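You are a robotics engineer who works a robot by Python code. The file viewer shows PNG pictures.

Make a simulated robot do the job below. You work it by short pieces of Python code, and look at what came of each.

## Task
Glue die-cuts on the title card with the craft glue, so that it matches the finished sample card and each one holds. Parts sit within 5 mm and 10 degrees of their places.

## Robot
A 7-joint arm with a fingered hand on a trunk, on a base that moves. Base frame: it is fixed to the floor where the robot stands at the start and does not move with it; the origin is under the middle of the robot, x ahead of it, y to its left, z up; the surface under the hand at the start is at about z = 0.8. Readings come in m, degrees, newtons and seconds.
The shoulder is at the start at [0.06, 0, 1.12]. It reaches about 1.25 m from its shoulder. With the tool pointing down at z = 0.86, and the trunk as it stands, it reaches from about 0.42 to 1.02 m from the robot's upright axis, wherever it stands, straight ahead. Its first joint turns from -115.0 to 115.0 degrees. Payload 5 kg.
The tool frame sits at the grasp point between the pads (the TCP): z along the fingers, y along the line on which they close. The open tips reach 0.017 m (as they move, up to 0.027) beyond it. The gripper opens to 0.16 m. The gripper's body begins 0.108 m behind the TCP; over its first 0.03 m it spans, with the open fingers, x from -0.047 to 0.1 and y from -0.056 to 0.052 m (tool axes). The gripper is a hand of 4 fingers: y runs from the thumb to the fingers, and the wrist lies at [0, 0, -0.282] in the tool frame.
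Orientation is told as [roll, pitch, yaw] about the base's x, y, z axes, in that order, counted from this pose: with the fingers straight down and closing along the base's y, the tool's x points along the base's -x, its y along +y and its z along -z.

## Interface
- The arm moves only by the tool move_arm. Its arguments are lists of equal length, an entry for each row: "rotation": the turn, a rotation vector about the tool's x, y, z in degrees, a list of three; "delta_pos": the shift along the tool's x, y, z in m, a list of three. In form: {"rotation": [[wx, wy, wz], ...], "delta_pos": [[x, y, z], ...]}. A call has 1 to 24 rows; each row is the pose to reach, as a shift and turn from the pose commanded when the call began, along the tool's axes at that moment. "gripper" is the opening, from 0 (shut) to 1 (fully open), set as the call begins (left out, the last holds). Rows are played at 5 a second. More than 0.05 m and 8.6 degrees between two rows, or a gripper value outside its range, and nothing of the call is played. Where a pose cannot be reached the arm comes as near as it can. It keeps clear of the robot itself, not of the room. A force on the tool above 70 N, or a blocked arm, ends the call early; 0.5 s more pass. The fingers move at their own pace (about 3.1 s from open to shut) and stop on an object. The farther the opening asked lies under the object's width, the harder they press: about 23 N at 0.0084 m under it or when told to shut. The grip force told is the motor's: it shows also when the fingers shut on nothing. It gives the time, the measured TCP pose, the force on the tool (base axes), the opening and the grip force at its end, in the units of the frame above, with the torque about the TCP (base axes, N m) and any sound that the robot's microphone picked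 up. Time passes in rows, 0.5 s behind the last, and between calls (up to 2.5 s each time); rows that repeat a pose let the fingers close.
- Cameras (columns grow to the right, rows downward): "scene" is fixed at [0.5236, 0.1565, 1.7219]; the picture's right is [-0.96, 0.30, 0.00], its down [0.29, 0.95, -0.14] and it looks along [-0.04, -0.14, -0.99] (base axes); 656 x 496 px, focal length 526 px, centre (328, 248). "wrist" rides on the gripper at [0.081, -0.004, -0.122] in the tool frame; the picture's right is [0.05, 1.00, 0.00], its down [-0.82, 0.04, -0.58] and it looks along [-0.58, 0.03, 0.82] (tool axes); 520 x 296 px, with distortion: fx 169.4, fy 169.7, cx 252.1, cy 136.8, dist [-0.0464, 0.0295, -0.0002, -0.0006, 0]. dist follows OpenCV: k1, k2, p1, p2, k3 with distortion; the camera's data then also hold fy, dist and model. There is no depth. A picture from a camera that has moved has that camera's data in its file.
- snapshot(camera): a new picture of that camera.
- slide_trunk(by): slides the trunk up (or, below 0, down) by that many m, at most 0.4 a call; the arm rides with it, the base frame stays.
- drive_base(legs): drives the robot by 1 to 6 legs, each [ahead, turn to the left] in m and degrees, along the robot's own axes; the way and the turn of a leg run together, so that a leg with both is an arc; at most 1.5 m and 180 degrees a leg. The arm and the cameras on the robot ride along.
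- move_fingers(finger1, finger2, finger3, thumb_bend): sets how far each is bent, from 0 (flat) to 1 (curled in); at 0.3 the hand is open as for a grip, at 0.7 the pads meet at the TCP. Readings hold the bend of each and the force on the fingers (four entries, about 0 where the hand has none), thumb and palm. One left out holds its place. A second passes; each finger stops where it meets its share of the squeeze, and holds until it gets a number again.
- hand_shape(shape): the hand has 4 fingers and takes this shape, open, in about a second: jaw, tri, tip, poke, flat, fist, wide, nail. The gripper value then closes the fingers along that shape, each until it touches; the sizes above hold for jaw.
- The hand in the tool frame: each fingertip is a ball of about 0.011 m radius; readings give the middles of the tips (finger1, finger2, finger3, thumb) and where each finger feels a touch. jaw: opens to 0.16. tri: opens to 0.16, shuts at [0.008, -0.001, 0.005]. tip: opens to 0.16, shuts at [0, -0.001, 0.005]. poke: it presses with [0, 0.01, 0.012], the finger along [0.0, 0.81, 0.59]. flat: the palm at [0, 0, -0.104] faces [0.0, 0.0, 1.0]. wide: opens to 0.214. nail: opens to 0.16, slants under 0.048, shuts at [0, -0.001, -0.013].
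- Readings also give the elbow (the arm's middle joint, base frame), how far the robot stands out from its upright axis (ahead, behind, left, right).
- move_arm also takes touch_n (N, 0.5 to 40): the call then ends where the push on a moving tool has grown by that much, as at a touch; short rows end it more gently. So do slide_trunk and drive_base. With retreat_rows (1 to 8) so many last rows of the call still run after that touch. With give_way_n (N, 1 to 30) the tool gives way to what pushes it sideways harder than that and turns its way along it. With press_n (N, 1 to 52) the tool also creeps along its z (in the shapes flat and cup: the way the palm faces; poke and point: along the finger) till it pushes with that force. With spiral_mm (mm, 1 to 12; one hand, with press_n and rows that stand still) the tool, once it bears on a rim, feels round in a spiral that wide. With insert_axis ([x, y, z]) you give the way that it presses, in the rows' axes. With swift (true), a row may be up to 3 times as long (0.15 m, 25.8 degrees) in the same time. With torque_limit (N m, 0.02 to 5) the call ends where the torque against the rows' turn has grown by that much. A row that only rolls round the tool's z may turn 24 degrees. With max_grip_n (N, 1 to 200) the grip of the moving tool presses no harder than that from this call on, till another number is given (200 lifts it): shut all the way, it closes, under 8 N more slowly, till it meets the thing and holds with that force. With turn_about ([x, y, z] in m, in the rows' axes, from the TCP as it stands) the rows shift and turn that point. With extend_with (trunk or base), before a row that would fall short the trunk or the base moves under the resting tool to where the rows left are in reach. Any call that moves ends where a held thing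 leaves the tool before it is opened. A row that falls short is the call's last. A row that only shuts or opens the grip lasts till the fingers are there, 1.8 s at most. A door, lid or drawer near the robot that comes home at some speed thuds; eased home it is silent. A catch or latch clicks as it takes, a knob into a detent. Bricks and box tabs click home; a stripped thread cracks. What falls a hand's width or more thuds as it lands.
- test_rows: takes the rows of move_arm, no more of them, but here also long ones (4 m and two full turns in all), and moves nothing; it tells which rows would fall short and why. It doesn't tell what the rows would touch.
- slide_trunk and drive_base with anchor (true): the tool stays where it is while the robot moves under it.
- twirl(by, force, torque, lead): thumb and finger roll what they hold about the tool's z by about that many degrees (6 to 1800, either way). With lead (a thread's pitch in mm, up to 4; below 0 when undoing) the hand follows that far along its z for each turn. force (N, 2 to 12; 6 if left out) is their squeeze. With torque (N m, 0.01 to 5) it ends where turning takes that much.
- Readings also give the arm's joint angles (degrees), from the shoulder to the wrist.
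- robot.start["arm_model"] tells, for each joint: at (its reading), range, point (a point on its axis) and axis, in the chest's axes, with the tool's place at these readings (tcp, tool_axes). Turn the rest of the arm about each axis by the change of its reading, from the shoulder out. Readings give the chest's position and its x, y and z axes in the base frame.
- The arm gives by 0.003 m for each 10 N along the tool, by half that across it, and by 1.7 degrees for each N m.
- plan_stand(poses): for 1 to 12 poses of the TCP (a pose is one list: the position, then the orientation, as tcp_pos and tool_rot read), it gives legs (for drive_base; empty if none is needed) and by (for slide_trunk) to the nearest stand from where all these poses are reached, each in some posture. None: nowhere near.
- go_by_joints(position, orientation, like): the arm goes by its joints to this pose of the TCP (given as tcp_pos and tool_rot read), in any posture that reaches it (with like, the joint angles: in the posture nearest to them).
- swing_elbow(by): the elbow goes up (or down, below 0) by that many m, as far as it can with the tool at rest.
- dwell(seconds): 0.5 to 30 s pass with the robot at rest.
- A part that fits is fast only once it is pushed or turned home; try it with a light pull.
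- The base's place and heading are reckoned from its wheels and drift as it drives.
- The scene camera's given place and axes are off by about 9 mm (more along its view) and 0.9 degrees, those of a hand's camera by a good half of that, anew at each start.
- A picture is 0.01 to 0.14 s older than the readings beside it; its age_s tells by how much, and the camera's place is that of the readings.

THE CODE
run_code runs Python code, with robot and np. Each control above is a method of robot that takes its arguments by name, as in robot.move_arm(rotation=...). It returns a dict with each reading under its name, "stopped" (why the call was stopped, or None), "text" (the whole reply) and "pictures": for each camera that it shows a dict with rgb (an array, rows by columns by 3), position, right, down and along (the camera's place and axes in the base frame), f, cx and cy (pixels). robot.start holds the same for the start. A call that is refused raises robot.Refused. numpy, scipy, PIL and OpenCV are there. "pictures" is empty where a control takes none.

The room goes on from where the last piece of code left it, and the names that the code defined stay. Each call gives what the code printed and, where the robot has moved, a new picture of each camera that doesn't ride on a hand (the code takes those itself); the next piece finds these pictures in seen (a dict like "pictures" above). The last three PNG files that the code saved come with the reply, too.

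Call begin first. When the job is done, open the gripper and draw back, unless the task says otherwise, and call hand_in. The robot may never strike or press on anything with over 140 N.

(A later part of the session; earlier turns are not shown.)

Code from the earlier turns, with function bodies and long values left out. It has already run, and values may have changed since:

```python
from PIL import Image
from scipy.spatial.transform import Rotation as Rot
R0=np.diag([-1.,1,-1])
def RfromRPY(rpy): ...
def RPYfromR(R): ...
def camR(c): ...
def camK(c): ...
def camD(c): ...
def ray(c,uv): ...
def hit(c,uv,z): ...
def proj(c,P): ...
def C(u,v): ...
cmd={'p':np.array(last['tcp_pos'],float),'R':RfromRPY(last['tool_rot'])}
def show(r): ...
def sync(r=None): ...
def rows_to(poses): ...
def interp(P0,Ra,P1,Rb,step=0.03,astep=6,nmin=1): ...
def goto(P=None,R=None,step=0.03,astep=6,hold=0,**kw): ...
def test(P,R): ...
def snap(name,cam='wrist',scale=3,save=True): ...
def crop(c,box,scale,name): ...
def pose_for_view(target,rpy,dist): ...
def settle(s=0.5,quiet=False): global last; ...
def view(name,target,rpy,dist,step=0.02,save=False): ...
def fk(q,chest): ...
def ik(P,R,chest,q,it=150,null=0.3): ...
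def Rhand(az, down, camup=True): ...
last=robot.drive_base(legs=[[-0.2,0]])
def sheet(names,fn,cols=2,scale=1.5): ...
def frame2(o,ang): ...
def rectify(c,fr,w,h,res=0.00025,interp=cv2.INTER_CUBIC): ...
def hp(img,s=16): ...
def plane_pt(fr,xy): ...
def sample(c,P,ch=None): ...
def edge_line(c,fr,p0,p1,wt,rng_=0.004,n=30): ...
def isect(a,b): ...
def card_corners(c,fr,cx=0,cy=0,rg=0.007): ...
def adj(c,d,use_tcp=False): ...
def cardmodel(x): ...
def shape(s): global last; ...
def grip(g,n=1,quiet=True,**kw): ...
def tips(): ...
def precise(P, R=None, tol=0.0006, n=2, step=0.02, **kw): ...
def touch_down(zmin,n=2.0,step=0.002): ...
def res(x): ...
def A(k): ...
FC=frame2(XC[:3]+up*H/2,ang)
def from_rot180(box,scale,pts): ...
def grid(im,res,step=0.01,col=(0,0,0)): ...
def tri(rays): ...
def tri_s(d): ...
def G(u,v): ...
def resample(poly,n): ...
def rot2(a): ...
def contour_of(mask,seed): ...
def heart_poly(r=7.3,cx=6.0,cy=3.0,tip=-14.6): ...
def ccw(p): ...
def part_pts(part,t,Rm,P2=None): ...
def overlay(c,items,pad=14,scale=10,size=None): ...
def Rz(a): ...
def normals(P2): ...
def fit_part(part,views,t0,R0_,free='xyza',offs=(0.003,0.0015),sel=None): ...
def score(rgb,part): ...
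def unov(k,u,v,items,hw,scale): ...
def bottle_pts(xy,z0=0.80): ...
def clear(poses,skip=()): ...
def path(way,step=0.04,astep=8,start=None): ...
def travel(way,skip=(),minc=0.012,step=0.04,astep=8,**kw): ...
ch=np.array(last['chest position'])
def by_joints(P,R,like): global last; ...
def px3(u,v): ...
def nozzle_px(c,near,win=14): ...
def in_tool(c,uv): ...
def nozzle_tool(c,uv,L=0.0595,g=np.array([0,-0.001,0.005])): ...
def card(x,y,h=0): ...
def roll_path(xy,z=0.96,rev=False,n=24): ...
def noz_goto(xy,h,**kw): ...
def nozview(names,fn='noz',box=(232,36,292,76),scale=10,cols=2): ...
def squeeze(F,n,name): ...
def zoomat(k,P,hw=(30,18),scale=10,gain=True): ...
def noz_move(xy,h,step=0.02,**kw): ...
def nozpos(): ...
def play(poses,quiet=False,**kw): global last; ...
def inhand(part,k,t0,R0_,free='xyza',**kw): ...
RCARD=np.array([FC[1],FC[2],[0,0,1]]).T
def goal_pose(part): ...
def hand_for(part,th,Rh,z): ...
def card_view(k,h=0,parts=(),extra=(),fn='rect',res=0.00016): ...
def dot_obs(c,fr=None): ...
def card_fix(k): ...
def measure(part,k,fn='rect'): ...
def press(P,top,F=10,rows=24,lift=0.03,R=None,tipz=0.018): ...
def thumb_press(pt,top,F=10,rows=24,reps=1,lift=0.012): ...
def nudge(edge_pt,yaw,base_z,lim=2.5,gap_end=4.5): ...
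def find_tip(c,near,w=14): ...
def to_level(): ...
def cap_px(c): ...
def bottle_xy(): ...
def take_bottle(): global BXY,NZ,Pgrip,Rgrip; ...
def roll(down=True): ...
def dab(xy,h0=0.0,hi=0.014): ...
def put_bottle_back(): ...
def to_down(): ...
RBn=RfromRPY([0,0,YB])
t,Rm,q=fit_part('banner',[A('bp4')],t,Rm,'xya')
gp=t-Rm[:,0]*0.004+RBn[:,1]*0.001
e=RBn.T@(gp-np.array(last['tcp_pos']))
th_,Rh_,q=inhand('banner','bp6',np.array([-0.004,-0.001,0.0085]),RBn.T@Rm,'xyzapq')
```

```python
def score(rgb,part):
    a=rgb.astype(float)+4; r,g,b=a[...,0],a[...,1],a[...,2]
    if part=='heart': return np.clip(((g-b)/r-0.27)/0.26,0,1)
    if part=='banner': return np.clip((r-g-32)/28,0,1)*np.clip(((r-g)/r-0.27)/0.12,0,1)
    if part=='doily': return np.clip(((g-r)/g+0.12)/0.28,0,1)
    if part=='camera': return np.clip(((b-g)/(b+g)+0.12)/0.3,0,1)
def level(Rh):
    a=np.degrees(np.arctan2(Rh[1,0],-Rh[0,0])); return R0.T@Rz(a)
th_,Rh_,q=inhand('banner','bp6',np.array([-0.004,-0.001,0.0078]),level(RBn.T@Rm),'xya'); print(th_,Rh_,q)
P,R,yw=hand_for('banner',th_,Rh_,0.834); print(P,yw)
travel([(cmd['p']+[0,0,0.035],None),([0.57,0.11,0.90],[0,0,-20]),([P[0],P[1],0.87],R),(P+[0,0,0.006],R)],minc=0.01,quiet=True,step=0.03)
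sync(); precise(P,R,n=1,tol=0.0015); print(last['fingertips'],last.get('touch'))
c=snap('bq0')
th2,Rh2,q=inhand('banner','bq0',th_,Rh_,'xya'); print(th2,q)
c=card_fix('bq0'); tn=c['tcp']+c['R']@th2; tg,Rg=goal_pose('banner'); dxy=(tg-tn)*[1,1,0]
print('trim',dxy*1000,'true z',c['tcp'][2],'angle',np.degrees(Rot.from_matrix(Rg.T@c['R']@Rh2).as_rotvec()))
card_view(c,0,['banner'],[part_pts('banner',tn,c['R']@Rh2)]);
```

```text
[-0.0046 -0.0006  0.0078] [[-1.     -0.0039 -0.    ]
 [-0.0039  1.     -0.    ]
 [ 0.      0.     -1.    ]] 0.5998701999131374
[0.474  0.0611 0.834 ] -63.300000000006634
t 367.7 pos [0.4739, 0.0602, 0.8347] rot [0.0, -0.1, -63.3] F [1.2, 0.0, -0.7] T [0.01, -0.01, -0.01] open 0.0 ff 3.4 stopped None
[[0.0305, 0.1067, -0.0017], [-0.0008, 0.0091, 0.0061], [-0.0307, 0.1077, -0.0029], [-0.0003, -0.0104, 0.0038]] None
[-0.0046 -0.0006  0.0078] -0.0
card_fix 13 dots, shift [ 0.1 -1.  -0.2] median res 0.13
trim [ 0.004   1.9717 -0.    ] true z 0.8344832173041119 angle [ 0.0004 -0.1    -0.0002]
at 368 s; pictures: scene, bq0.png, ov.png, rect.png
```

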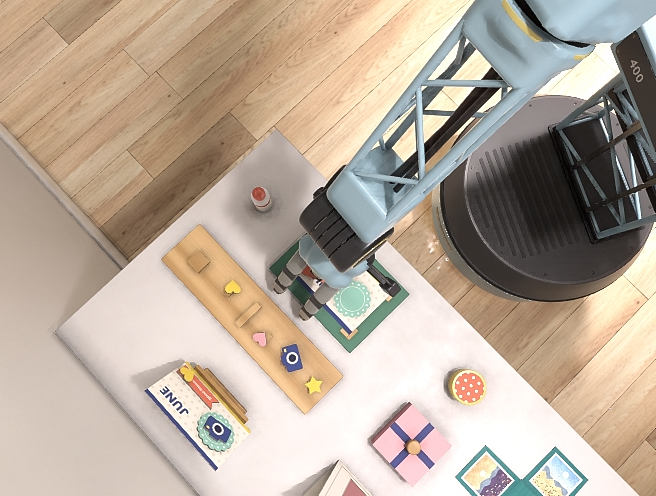

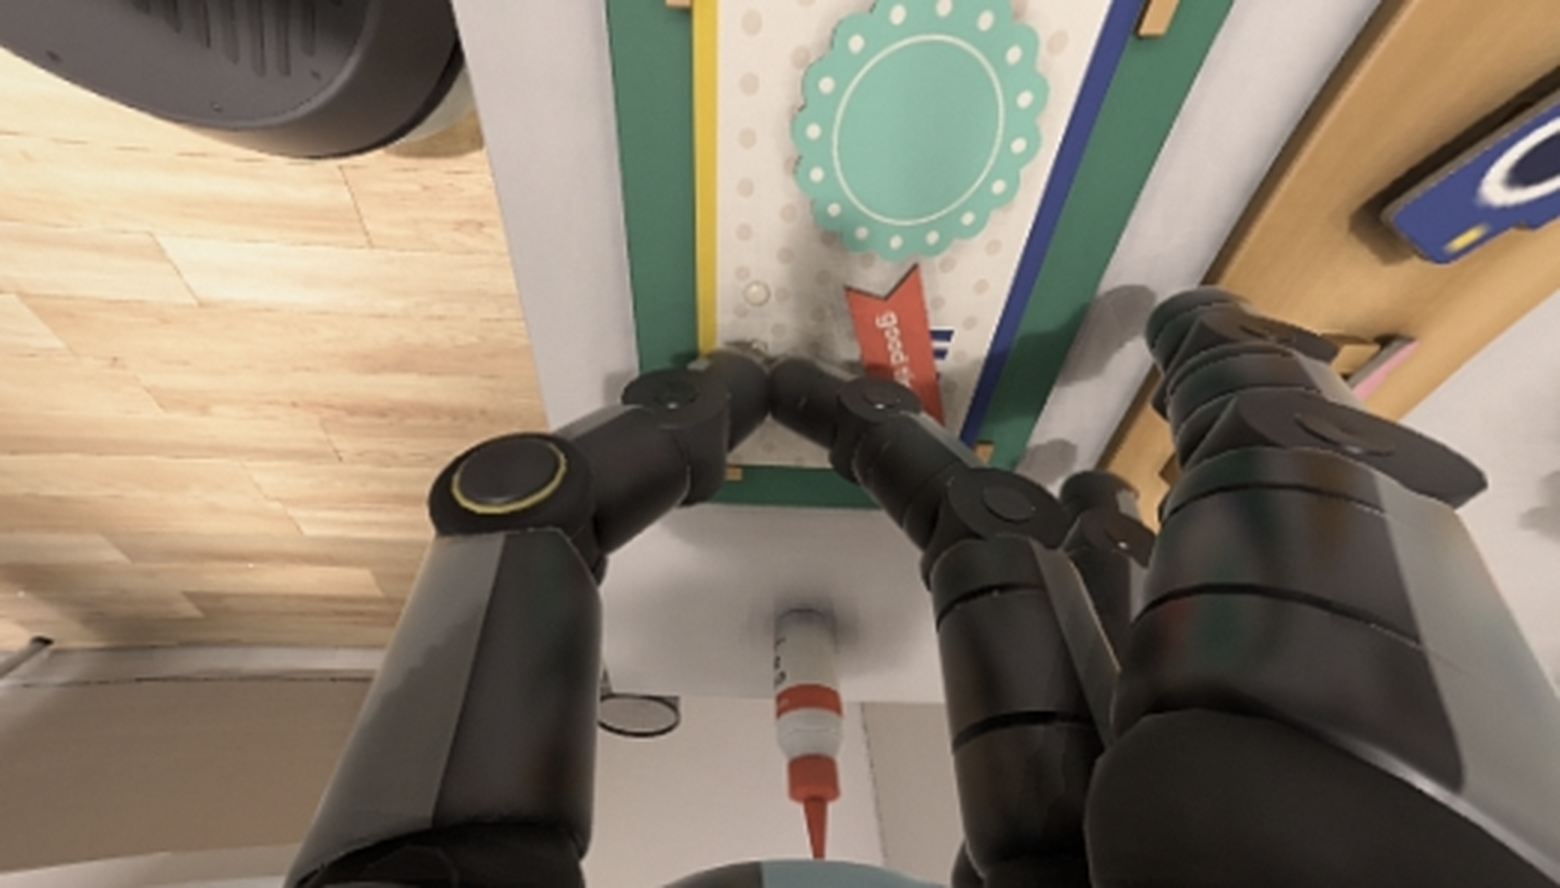

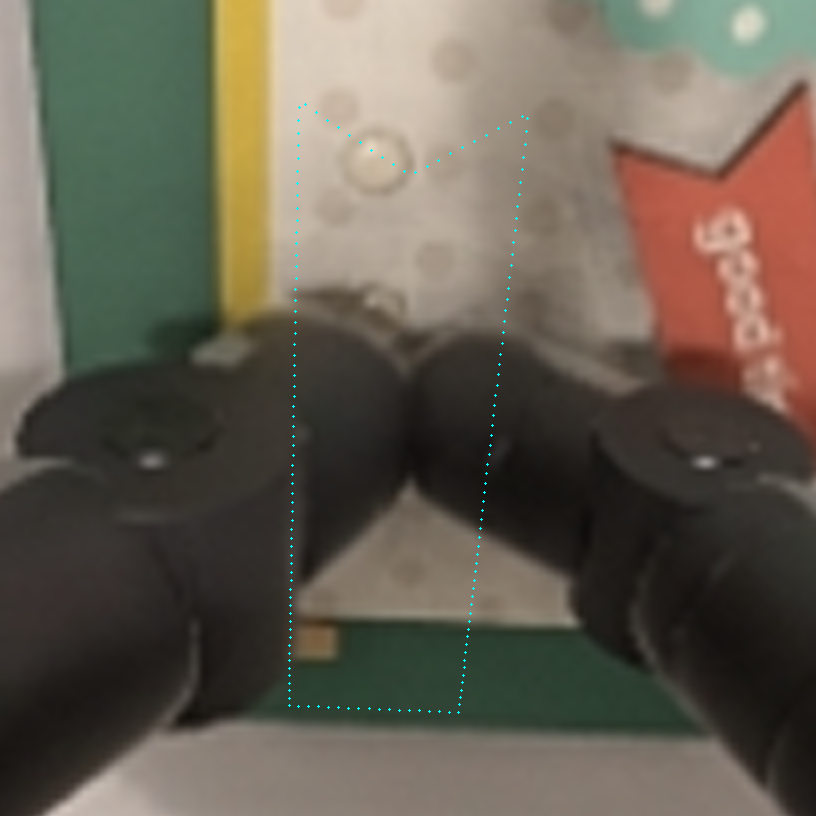

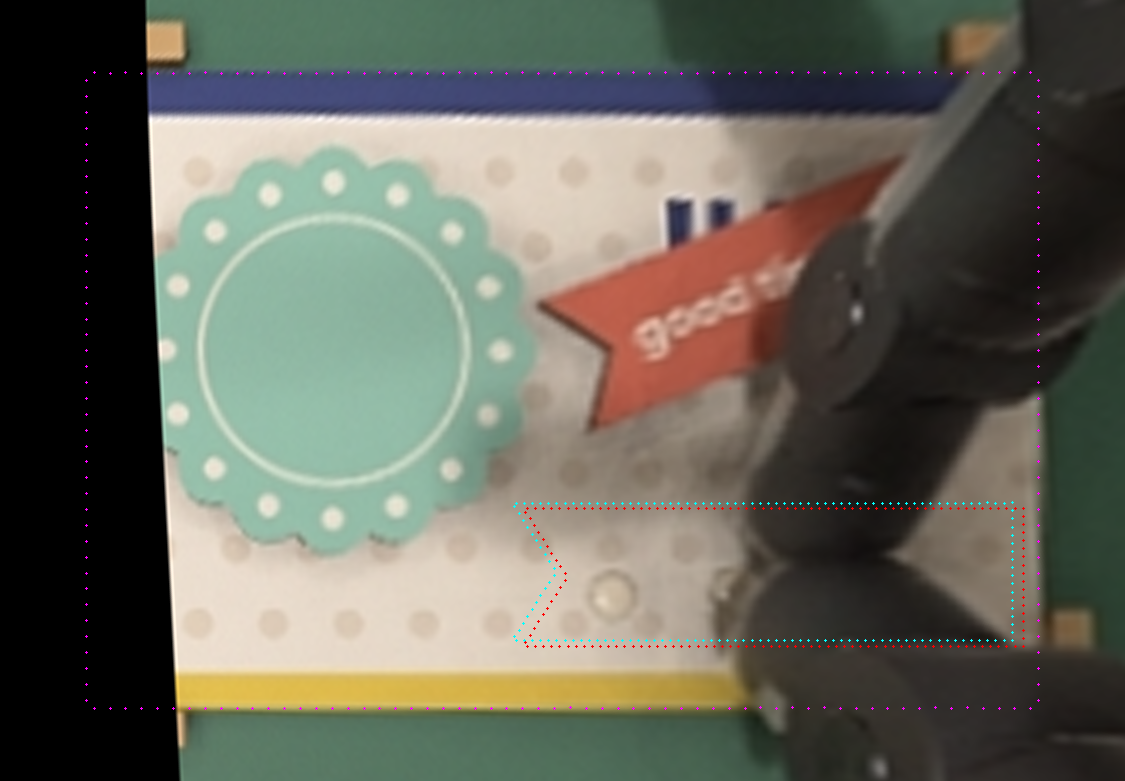

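```python
def travel(way,skip=(),minc=0.012,step=0.04,astep=8,**kw):
    ps=path(way,step,astep); cl=clear(ps,skip)
    if min(cl.values())<minc: raise RuntimeError('too near: %s'%cl)
    r=play(ps,**kw)
    if r['stopped']: raise RuntimeError(r['stopped'])
    return r
tb0=card(0.037,0.017,0.003)
for yw_,P_ in [(136.5,tb0),(116.5,goal_pose('banner')[0])]:
    q,e,pts=ik(P_,RfromRPY([0,0,yw_]),ch,[-10,40,0,105,0,40,150]); print(q.round(),e)
sync(); travel([([tb0[0],tb0[1],0.94],None)],quiet=True)
shape('nail')
Rs_=[RfromRPY([0,0,y]) for y in np.linspace(-63.3,-223.5,9)[1:]]
ps=[(cmd['p'].copy(),R) for R in Rs_]; tx=robot.test_rows(**rows_to(ps))['text']; print(tx); assert tx.startswith('every row')
play(ps,gripper=0.033/0.16); print(last['joint angles'])
travel([([tb0[0],tb0[1],0.835],None)],step=0.03,minc=0.003); print(last['opening'],last['fingertips'],last['joint angles'])
c=snap('br0')
t,Rm,q=fit_part('banner',[A('br0')],tb0,RCARD@Rz(20),'xya',offs=(0.006,0.003,0.0015)); print(RCARD.T@(t-FC[0]),np.degrees(Rot.from_matrix(RCARD.T@Rm).as_rotvec()),q)
Image.fromarray(overlay(A('br0'),[part_pts('banner',t,Rm)],scale=8)).save('ov.png')
```

```text
[-34.  50. -38. 105.  45.  42. 105.] 6.134503131337596e-16
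[-45.  55. -53. 112.  61.  47. 110.] 4.606914178820591e-16
every row is in reach
fingertips at the last pose, as now bent (base frame): [[0.458, -0.037, 0.951], [0.46, 0.009, 0.931], [0.412, 0.001, 0.954], [0.577, 0.132, 0.931]]
t 371.8 pos [0.5196, 0.0727, 0.9386] rot [-0.3, -0.2, 136.4] F [1.2, -0.5, -0.1] T [0.02, -0.01, 0.04] open 0.0518 ff 0.0 stopped None
[-21.6, 33.4, -20.1, 103.7, 15.9, 45.4, 126.7]
t 373.6 pos [0.5215, 0.0718, 0.8343] rot [-0.3, -0.1, 136.8] F [-0.6, -0.1, 0.6] T [0.0, 0.0, 0.0] open 0.0334 ff 0.0 stopped None
0.0334 [[0.0302, 0.123, -0.0143], [-0.0001, 0.0269, -0.0107], [-0.0304, 0.1255, -0.0159], [0.0002, -0.029, -0.0137]] [-18.8, 41.8, -16.3, 104.7, 19.1, 36.1, 123.9]
[0.0364 0.018  0.003 ] [ 0.      0.     21.8975] 0.7276841157898066
at 374 s; pictures: scene, br0.png, ov.png
```

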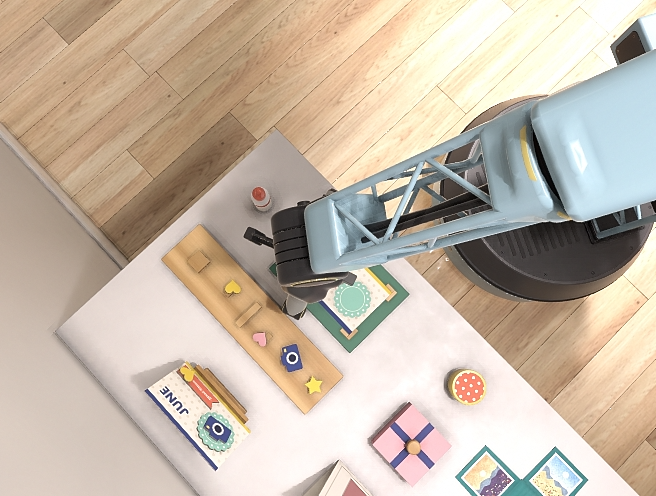

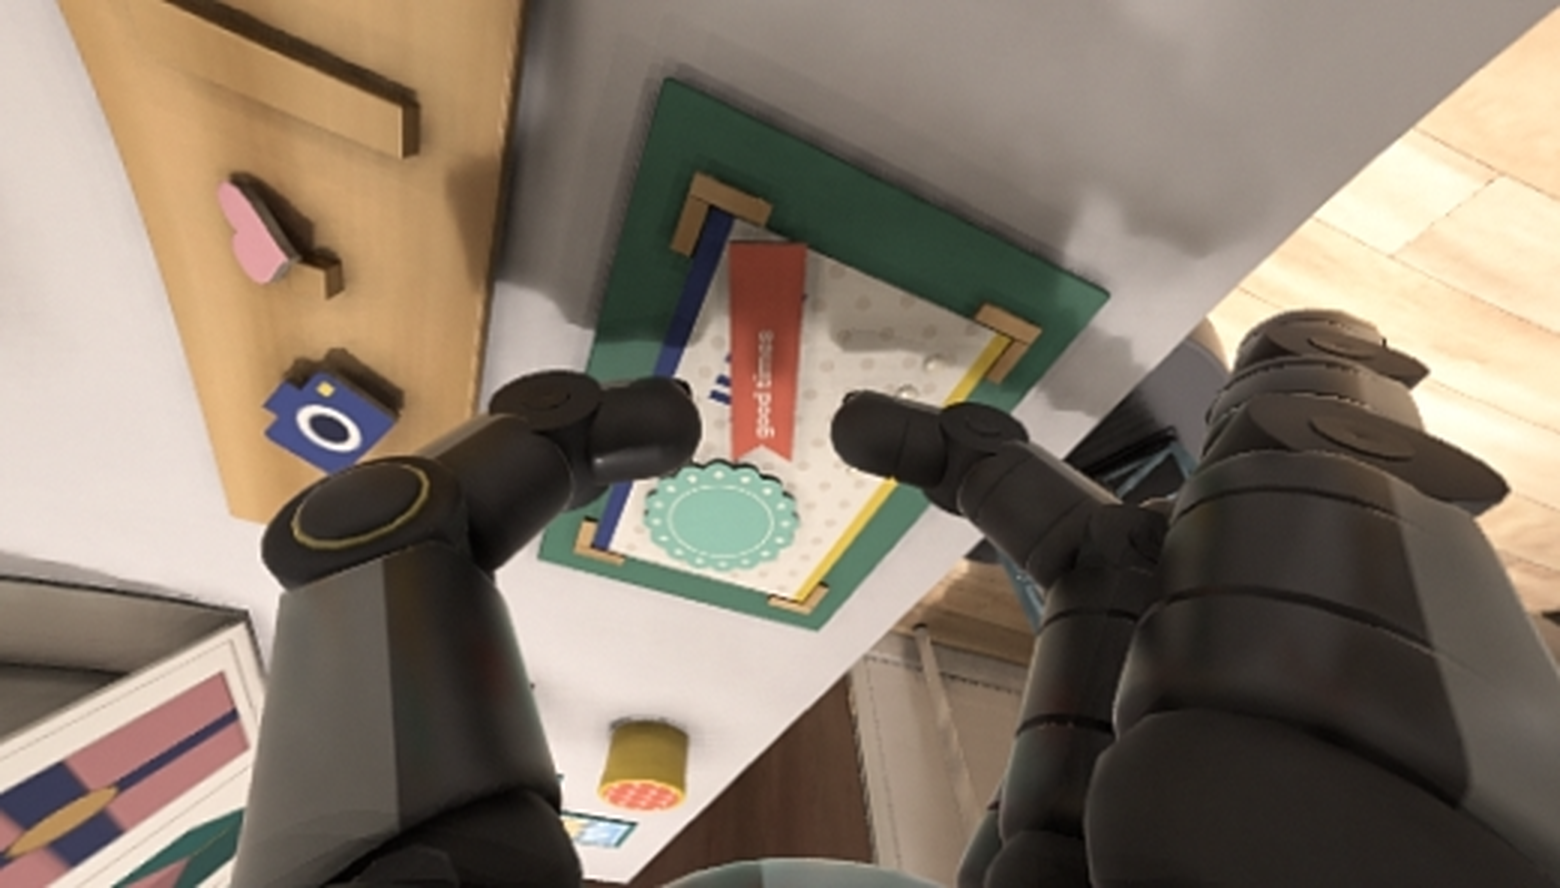

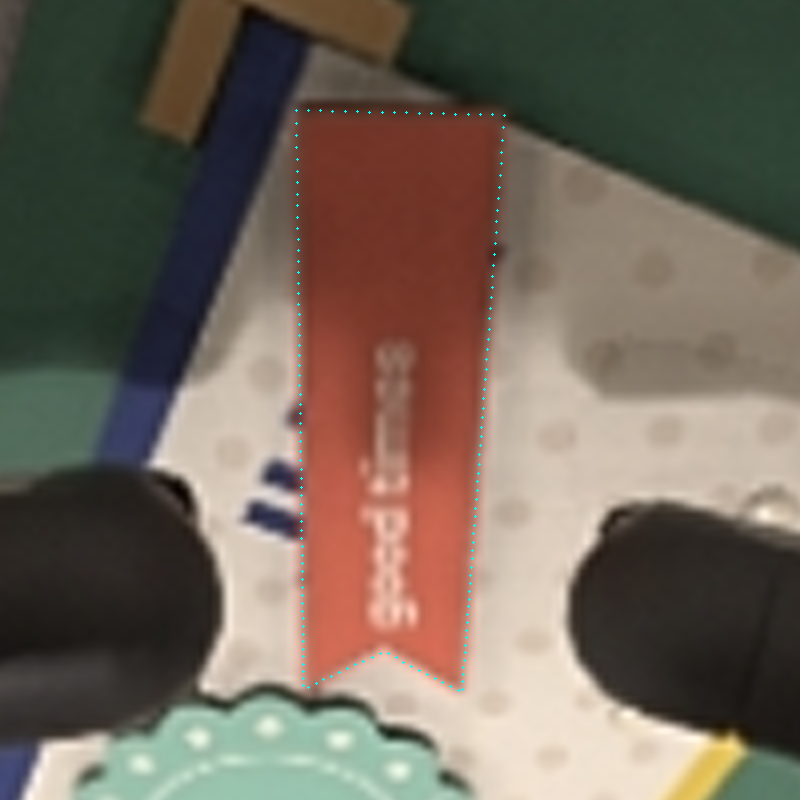

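```python
def nail_pick(gp,R,zs,op,F=5):
    goto([gp[0],gp[1],zs+0.010],R,gripper=op/0.16,hold=1,quiet=True,step=0.012)
    sync(); goto([gp[0],gp[1],zs+0.003],R,quiet=True)
    play([(cmd['p'].copy(),R)]*4,press_n=3); print(last.get('touch'),last['finger forces'])
    snap('np0',save=False)
    grip(0.0,6,quiet=False,max_grip_n=F,press_n=3); print(last['fingertips'],last.get('touch'),last['finger forces'])
    snap('np1',save=False)
    goto(cmd['p']+[0,0,0.016],step=0.008); print(last['fingertips'],last.get('touch'),last['finger forces'])
RN=RfromRPY([0,0,116.5+21.9])
gp=t+Rm[:,0]*0.0015
nail_pick(gp,RN,0.806,0.027)
c=snap('br1')
th_,Rh_,q=inhand('banner','br1',np.array([-0.0015,0,-0.004]),level(RN.T@Rm),'xya'); print(th_,Rh_,q)
```

```text
t 376.4 pos [0.5208, 0.0725, 0.8064] rot [0.1, 0.1, 138.5] F [-0.5, -0.3, 2.2] T [0.0, 0.03, 0.0] open 0.0268 ff 0.0 stopped None
[None, [-0.001, 0.0188, -0.0017], None, [-0.0002, -0.0255, -0.0008]] [0.1, 1.7, 0.1, 0.0, 0.6, 0.1]
t 378.1 pos [0.5206, 0.0721, 0.8065] rot [0.1, 0.1, 138.5] F [-0.2, -2.0, 4.0] T [-0.14, 0.18, 0.04] open 0.0137 ff 5.4 stopped None
[[0.0299, 0.1097, -0.0041], [-0.0005, 0.016, -0.0116], [-0.0302, 0.1109, -0.0039], [-0.0005, -0.0212, -0.0137]] [[0.0272, 0.1081, 0.0037], [0.0003, 0.0096, -0.0026], [-0.03, 0.1102, 0.0065], [0.0011, -0.014, -0.0022]] [1.7, 3.8, 1.2, 0.0, 4.9, 0.0]
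t 378.9 pos [0.5203, 0.0721, 0.8197] rot [0.1, 0.1, 138.6] F [-0.2, 0.0, -0.1] T [0.03, 0.01, -0.04] open 0.0134 ff 5.2 stopped None
[[0.0304, 0.1022, 0.0007], [-0.0005, 0.016, -0.0116], [-0.0298, 0.1009, 0.0016], [0.0004, -0.0223, -0.0142]] [None, [-0.0005, 0.009, -0.0037], None, [0.0002, -0.0133, -0.0021]] [0.1, 3.9, 0.1, 0.0, 3.7, 0.1]
[-0.0025 -0.002  -0.004 ] [[ 1.     -0.0002 -0.    ]
 [-0.0002 -1.     -0.    ]
 [ 0.     -0.     -1.    ]] 0.40507571075350385
at 379 s; pictures: scene, br1.png, ov.png
```

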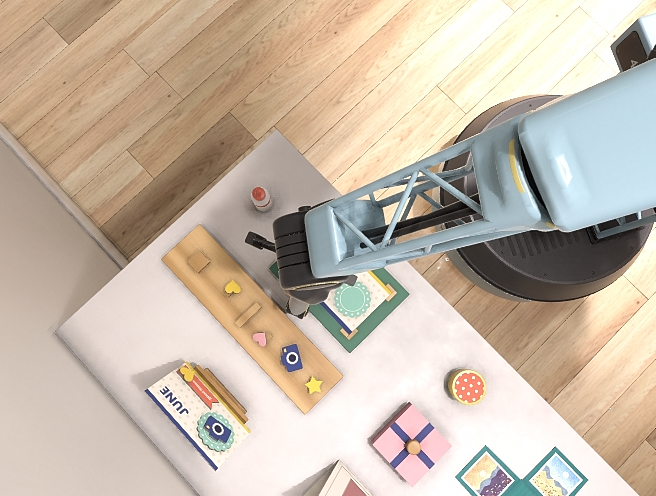

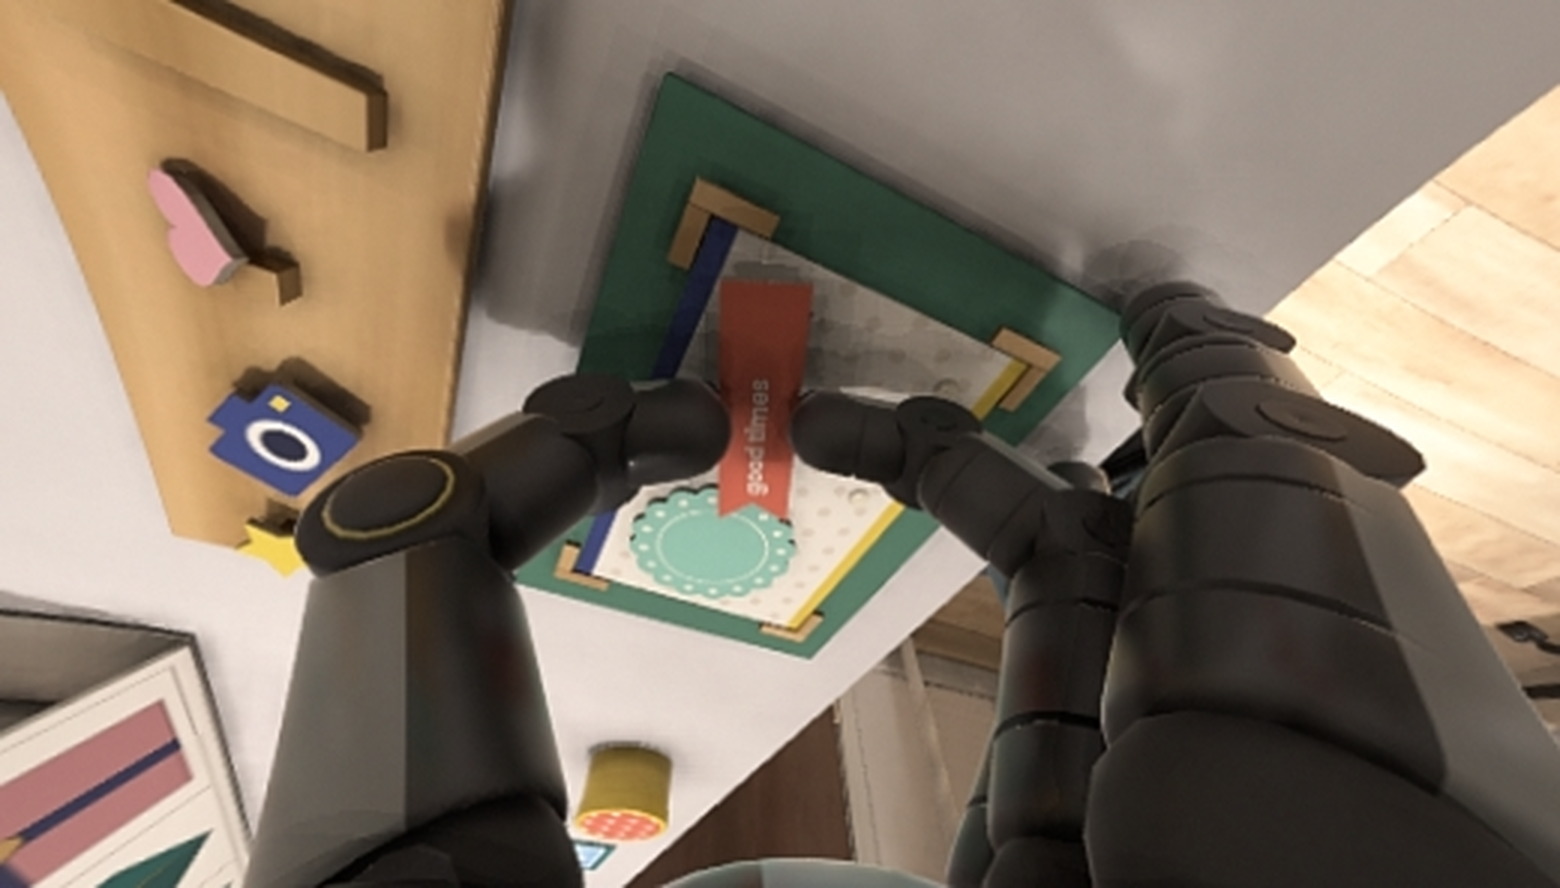

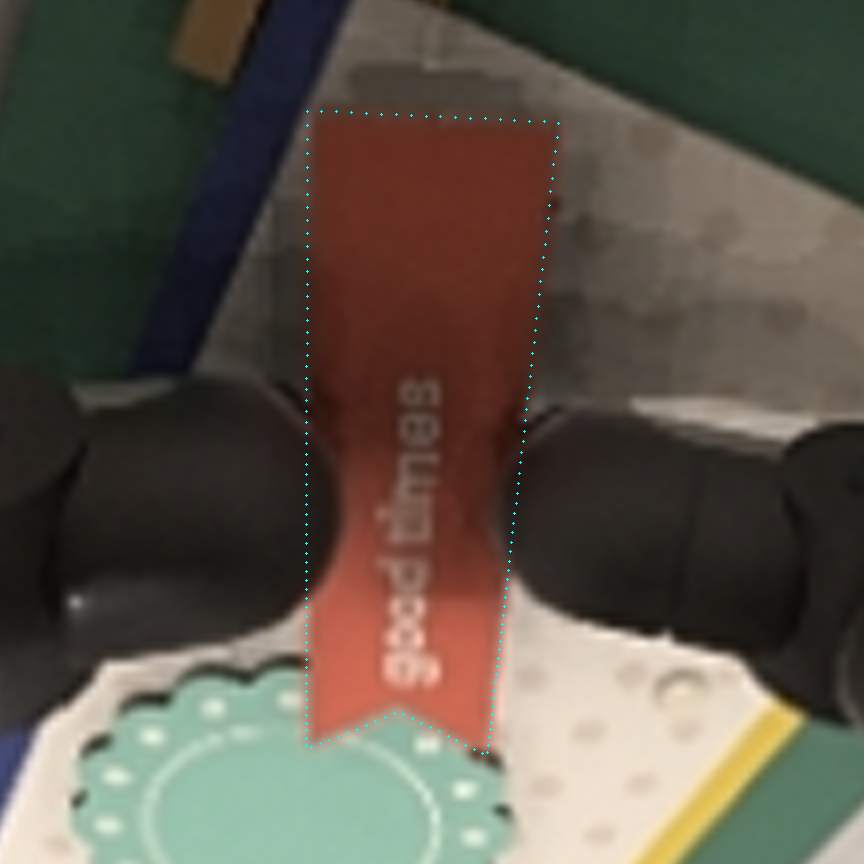

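```python
def score(rgb,part):
    a=rgb.astype(float)+4; r,g,b=a[...,0],a[...,1],a[...,2]
    if part=='heart': return np.clip(((g-b)/r-0.27)/0.26,0,1)
    if part=='banner': return np.clip((r-g-20)/24,0,1)*np.clip(((r-g)/r-0.25)/0.15,0,1)
    if part=='doily': return np.clip(((g-r)/g+0.12)/0.28,0,1)
    if part=='camera': return np.clip(((b-g)/(b+g)+0.12)/0.3,0,1)
def hover_check(part,k,th_,Rh_):
    c=snap(k); th2,Rh2,q=inhand(part,k,th_,Rh_,'xya'); print('in hand',th2,q,last.get('touch'))
    c=card_fix(k); tn=c['tcp']+c['R']@th2; tg,Rg=goal_pose(part); dxy=(tg-tn)*[1,1,0]
    da=np.degrees(Rot.from_matrix(Rg.T@c['R']@Rh2).as_rotvec())[2]
    print('trim',dxy*1000,'true z',c['tcp'][2],'angle',da)
    card_view(c,0,[part],[part_pts(part,tn,c['R']@Rh2)])
    return dxy,da,q,c['tcp'][2]
P,R,yw=hand_for('banner',th_,Rh_,0.814); P+=-FC[2]*0.0005; print(P,yw)
sync(); travel([([P[0],P[1],0.821],R),(P,R)],minc=0.005,step=0.012,astep=4,hold=0) if False else travel([([P[0],P[1],0.821],R),(P,R)],minc=0.005,step=0.012,astep=4)
dxy,da,q,zt=hover_check('banner','br2',th_,Rh_)
assert q>0.3 and np.linalg.norm(dxy)<0.005 and abs(da)<3 and last['opening']>0.008
goto(cmd['p']+dxy-FC[2]*0.0005+[0,0,-0.003],quiet=True)
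play([(cmd['p'].copy(),cmd['R'])]*4,press_n=3); print(last.get('touch'),last['finger forces'])
snap('br3',save=False)
grip(0.024/0.16,2,quiet=False); print(last['fingertips'],last.get('touch'))
goto(cmd['p']+[0,0,0.022],step=0.008)
snap('br4'); measure('banner','br4');
```

```text
[0.4744 0.0534 0.814 ] 116.49999999998317
t 380.7 pos [0.4756, 0.0524, 0.8152] rot [-0.1, 0.1, 116.6] F [0.3, 0.4, -0.1] T [0.02, 0.01, 0.01] open 0.0134 ff 5.4 stopped None
in hand [-0.0025 -0.002  -0.004 ] 0.5885659103767564 [None, [-0.0001, 0.0085, -0.0025], None, [0.0017, -0.0129, -0.002]]
card_fix 7 dots, shift [ 0.9  0.2 -1. ] median res 0.13
trim [-1.58    1.0157 -0.    ] true z 0.8141505620732479 angle -0.03903265334807329
t 382.7 pos [0.4752, 0.0539, 0.8067] rot [-0.1, 0.0, 116.7] F [0.0, 0.1, 0.8] T [-0.01, 0.0, -0.04] open 0.0134 ff 5.7 stopped None
[None, [0.0001, 0.009, -0.0024], None, [0.0018, -0.0134, -0.0017]] [0.0, 3.7, 0.0, 0.0, 3.7, 0.0]
t 384.4 pos [0.4751, 0.0539, 0.8068] rot [-0.1, 0.0, 116.7] F [-0.6, 1.4, -0.7] T [-0.01, 0.01, 0.02] open 0.0237 ff 0.1 stopped None
[[0.0303, 0.1241, -0.0142], [0.0005, 0.0212, -0.012], [-0.03, 0.12, -0.0109], [-0.0004, -0.0253, -0.0134]] None
t 385.3 pos [0.475, 0.0537, 0.8271] rot [-0.2, 0.0, 116.7] F [-0.3, 0.4, -0.1] T [0.02, 0.0, -0.02] open 0.0236 ff 0.1 stopped None
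card_fix 11 dots, shift [ 0.5 -0.8 -0.1] median res 0.16
banner error mm [-0.3  0.1] deg -0.1 q 0.8
at 385 s; pictures: scene, ov.png, br4.png, rect.png
```

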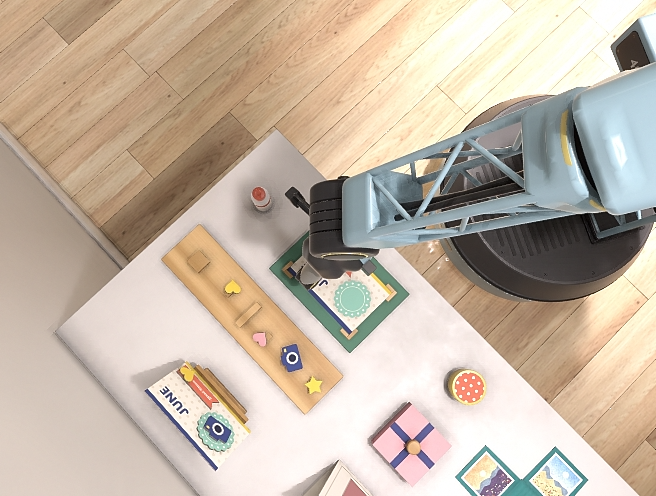

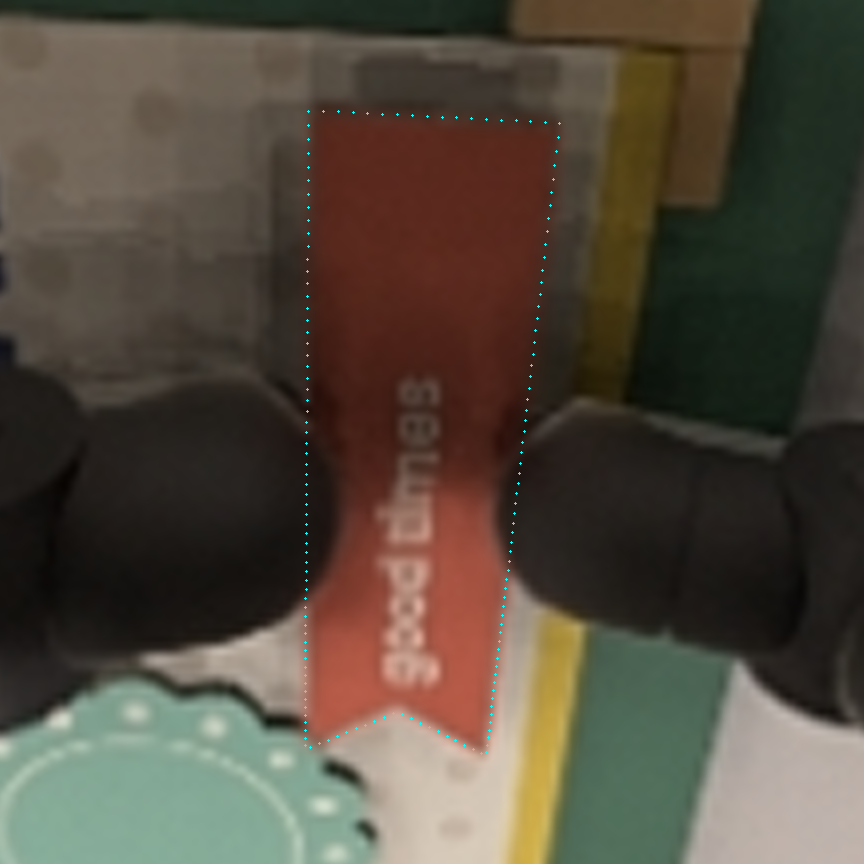

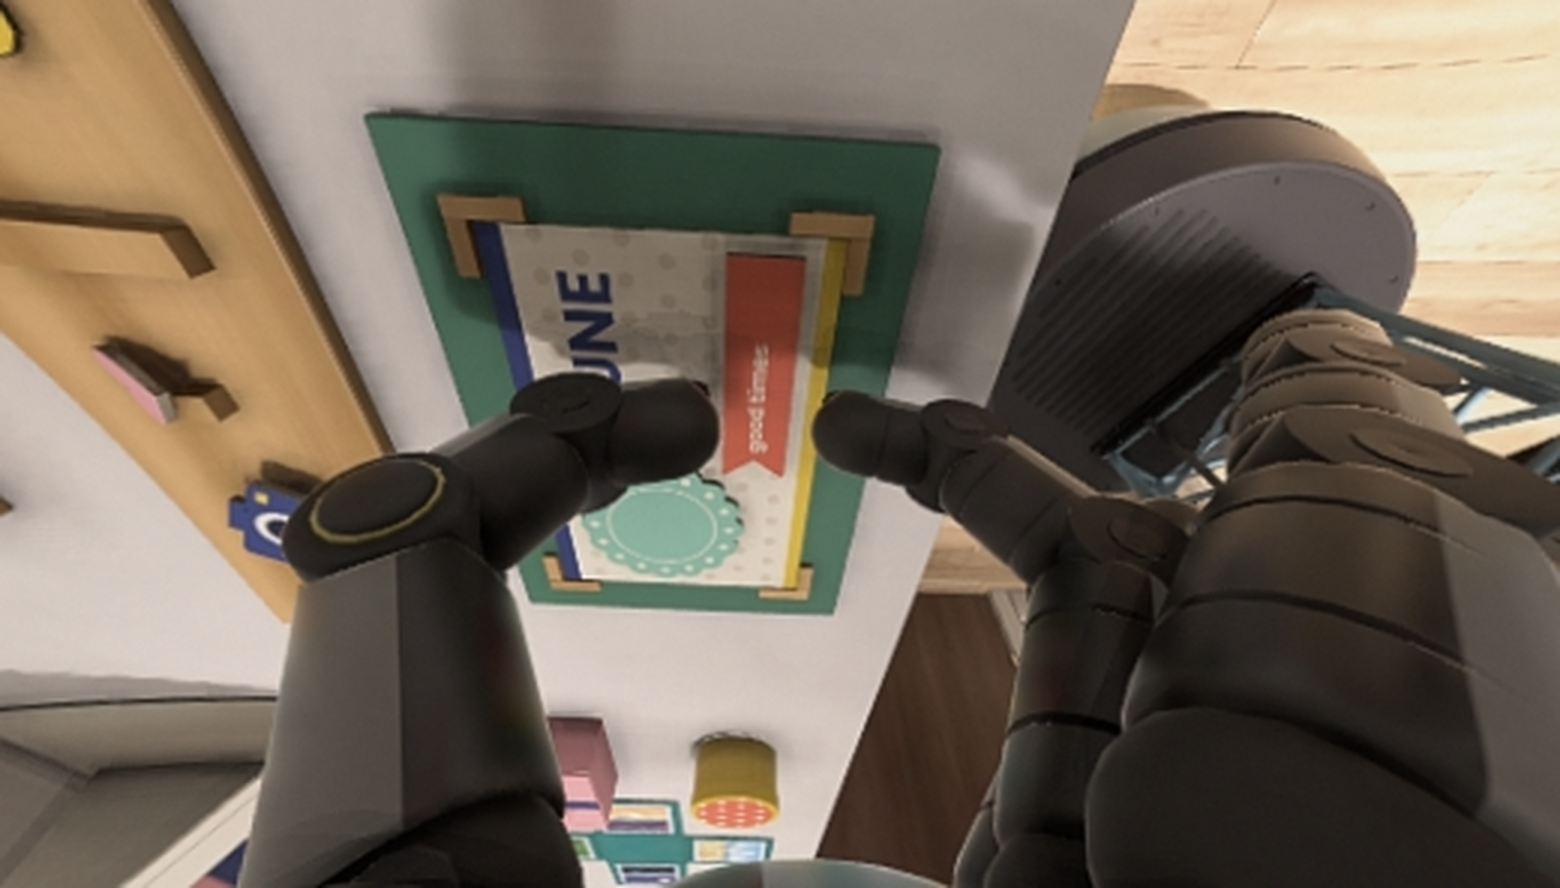

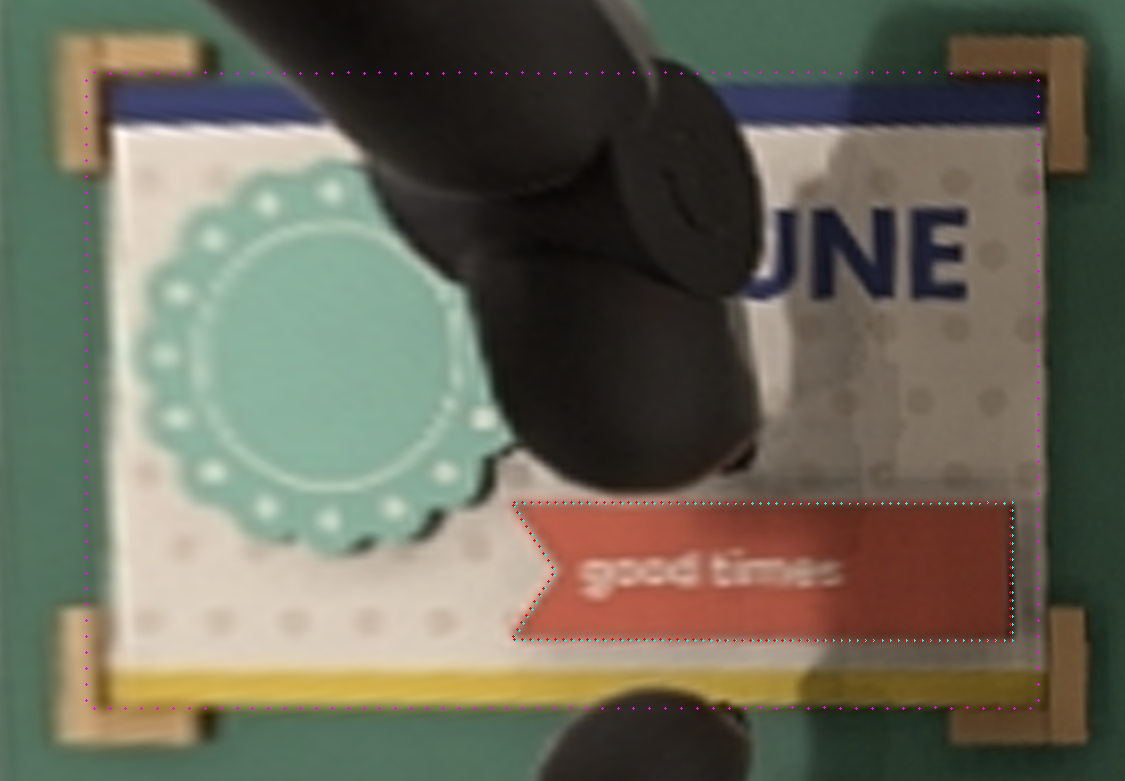

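```python
def nail_press(pt,top,F=10,rows=24,reps=1,lift=0.008):
    R=cmd['R']; tb=np.array(last['fingertips'][3])+[0,-0.001,0.0132]
    P=np.array(pt)-R@tb; P[2]=top+tb[2]+0.008
    goto(P,R,step=0.015,quiet=True); sync()
    goto([P[0],P[1],top+tb[2]+0.002],R,quiet=True)
    for i in range(reps):
        r=play([(cmd['p'].copy(),R)]*rows,press_n=F,quiet=True)
    tt=[(RCARD.T@(np.array(r['tcp_pos'])+R@np.array(t_)-FC[0])*1000).round(1) for t_ in (r.get('touch') or []) if t_]
    print(r['t'],'z',r['tcp_pos'][2],r.get('mean force'),tt,r['finger forces'],r.get('sound'),r['stopped'])
    snap('press',save=False)
    goto(cmd['p']+[0,0,lift],step=0.008,quiet=True)
sync()
nail_press(card(0.034,-0.030),0.809,rows=24)
nail_press(card(0.013,-0.030),0.809,rows=18)
nail_press(card(0.054,-0.030),0.809,rows=18)
nail_press(card(0.034,-0.030),0.809,rows=24)
goto(card(0.02,-0.02,0.045),gripper=0.09/0.16,hold=5,quiet=True)
snap('br5'); measure('banner','br5');
```

```text
392.0 z 0.8072 [-0.14, 0.15, 9.02] [array([ 34.6, -30.7,   4. ])] [0.0, 0.0, 0.0, 0.1, 10.1, 0.0] None None
397.9 z 0.8077 [-0.28, 0.76, 9.2] [array([ 12.1, -33.6,   2.3])] [0.0, 0.1, 0.1, 0.0, 10.5, 0.0] None None
404.1 z 0.8077 [1.24, 1.83, 9.07] [array([ 53.6, -36. ,   3.1])] [0.0, 0.1, 0.0, 0.0, 10.4, 0.0] None None
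411.2 z 0.8074 [-0.06, 0.85, 8.99] [array([ 31. , -34.2,   3.6])] [0.1, 0.1, 0.1, 0.1, 11.2, 0.1] None None
card_fix 16 dots, shift [ 0.5 -1.2  0.9] median res 0.16
banner error mm [-0.2  0.2] deg -0.1 q 0.82
at 414 s; pictures: scene, br5.png, rect.png
```

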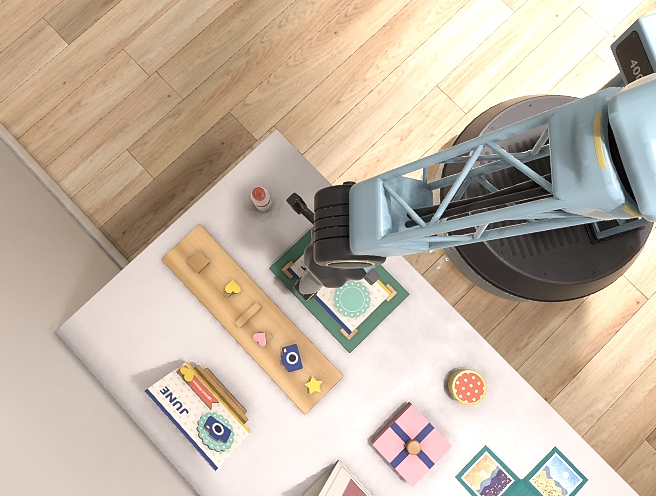

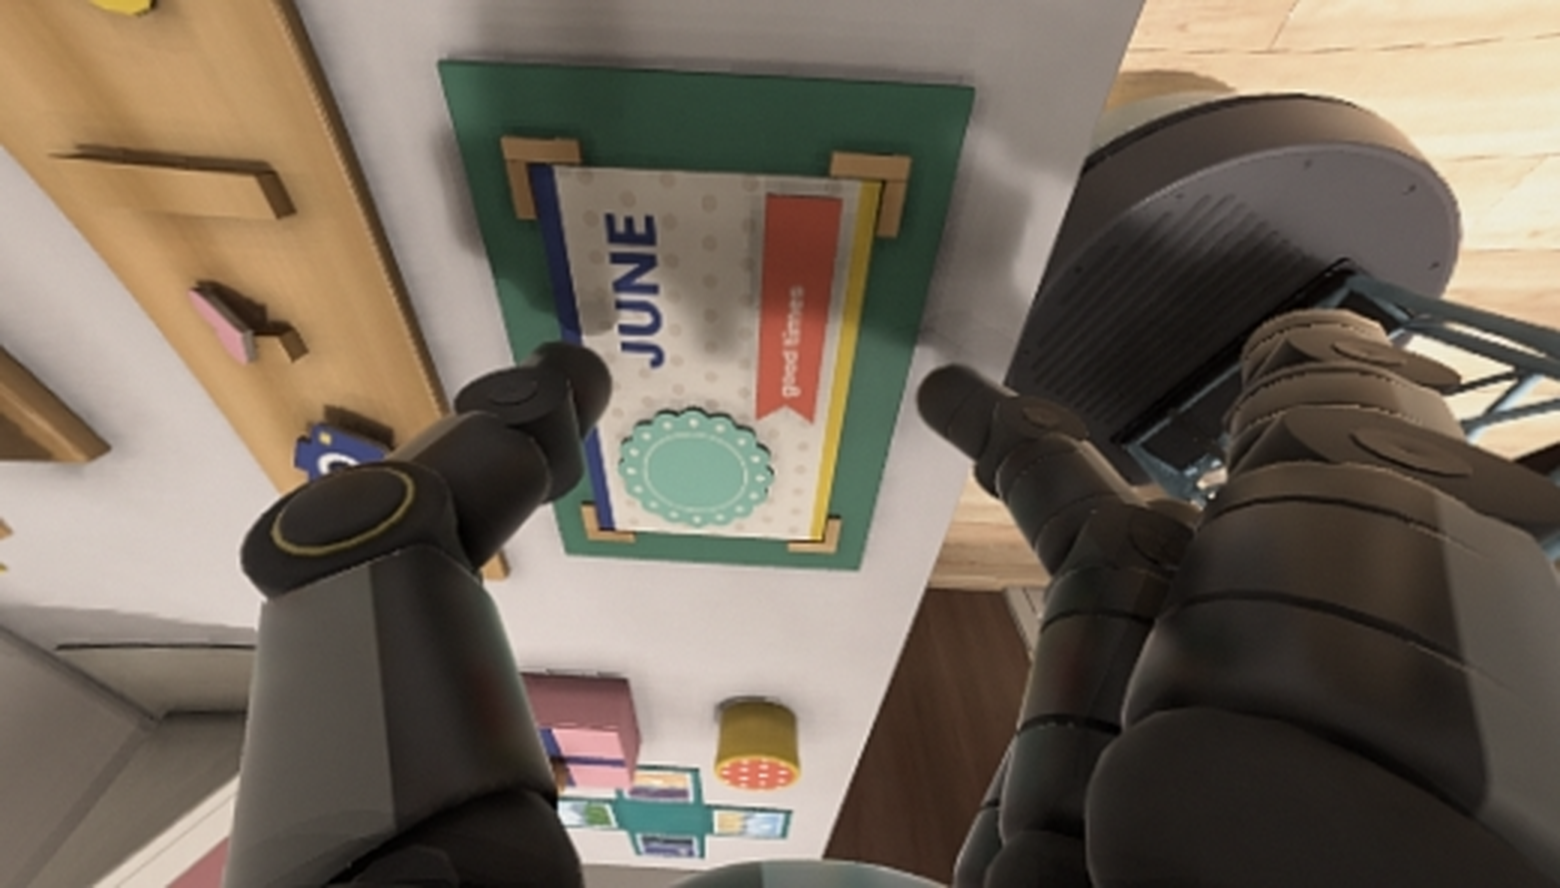

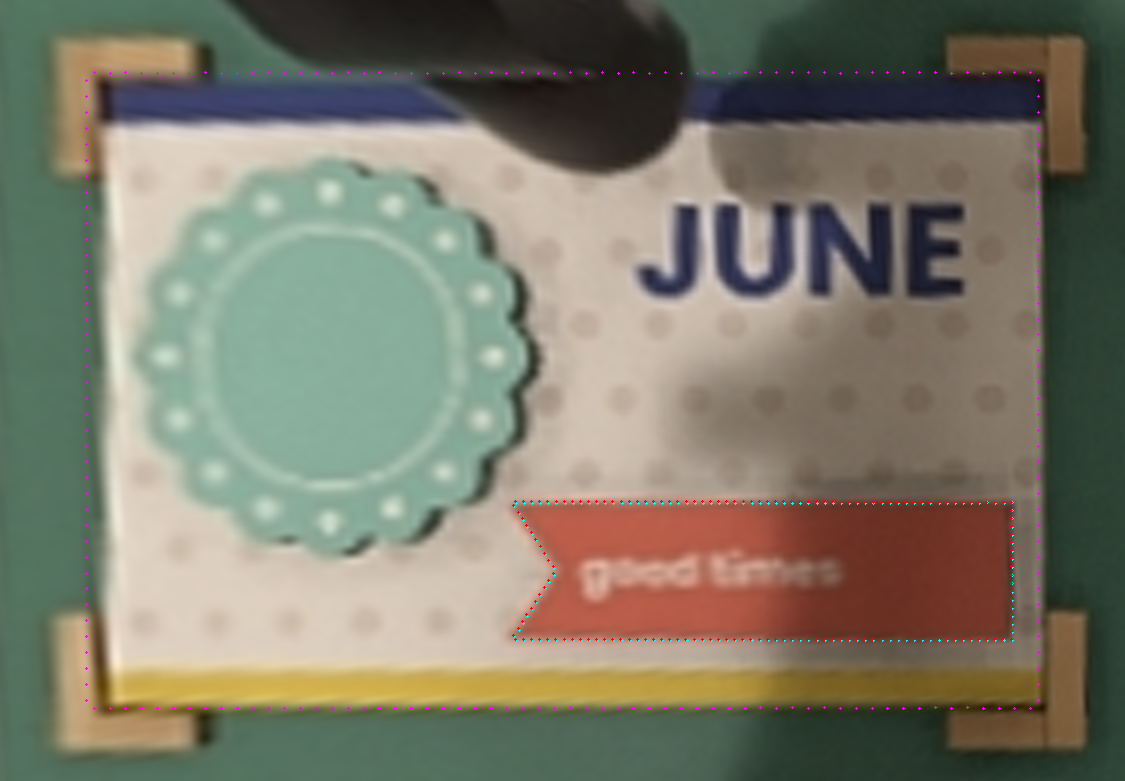

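```python
settle(25,quiet=True)
nudge(card(0.040,-0.018),116.5,0.806)
goto(card(0.02,-0.02,0.045),[0,0,116.5],gripper=0.09/0.16,hold=6,quiet=True)
snap('br6',save=False); measure('banner','br6');
```

```text
stopped in row 6: the force on the tool changed by as much as was asked; the commanded pose now lies on the row's line, as far along as the tool got
t 442.8 pos [0.4769, 0.0485, 0.8086] rot [8.3, 0.0, 116.7] F [-1.0, -0.5, 2.1] T [0.05, -0.01, 0.01] open 0.0301 ff 0.1 stopped stopped in row 6: the force on the tool changed by as much as was asked; the commanded pose now lies on the row's line, as far along as the tool got
1 gap 13.5 z 0.8089 thumb N 1.6 F along -0.8 [ 0.8 -2.1 12.1]
2 gap 12.9 z 0.809 thumb N 1.6 F along -0.4 [-0.3 -2.7 11.7]
3 gap 11.8 z 0.8099 thumb N 0.2 F along -1.2 None
4 gap 11.5 z 0.8098 thumb N 1.3 F along -1.7 [-1.   8.8 11.5]
5 gap 11.9 z 0.8103 thumb N 4.5 F along -1.7 [-1.2  5.4 11.6]
card_fix 15 dots, shift [-0.6  0.1 -0.2] median res 0.08
banner error mm [-0.3  0.1] deg -0.1 q 0.81
at 450 s; pictures: scene, noz.png, rect.png
```

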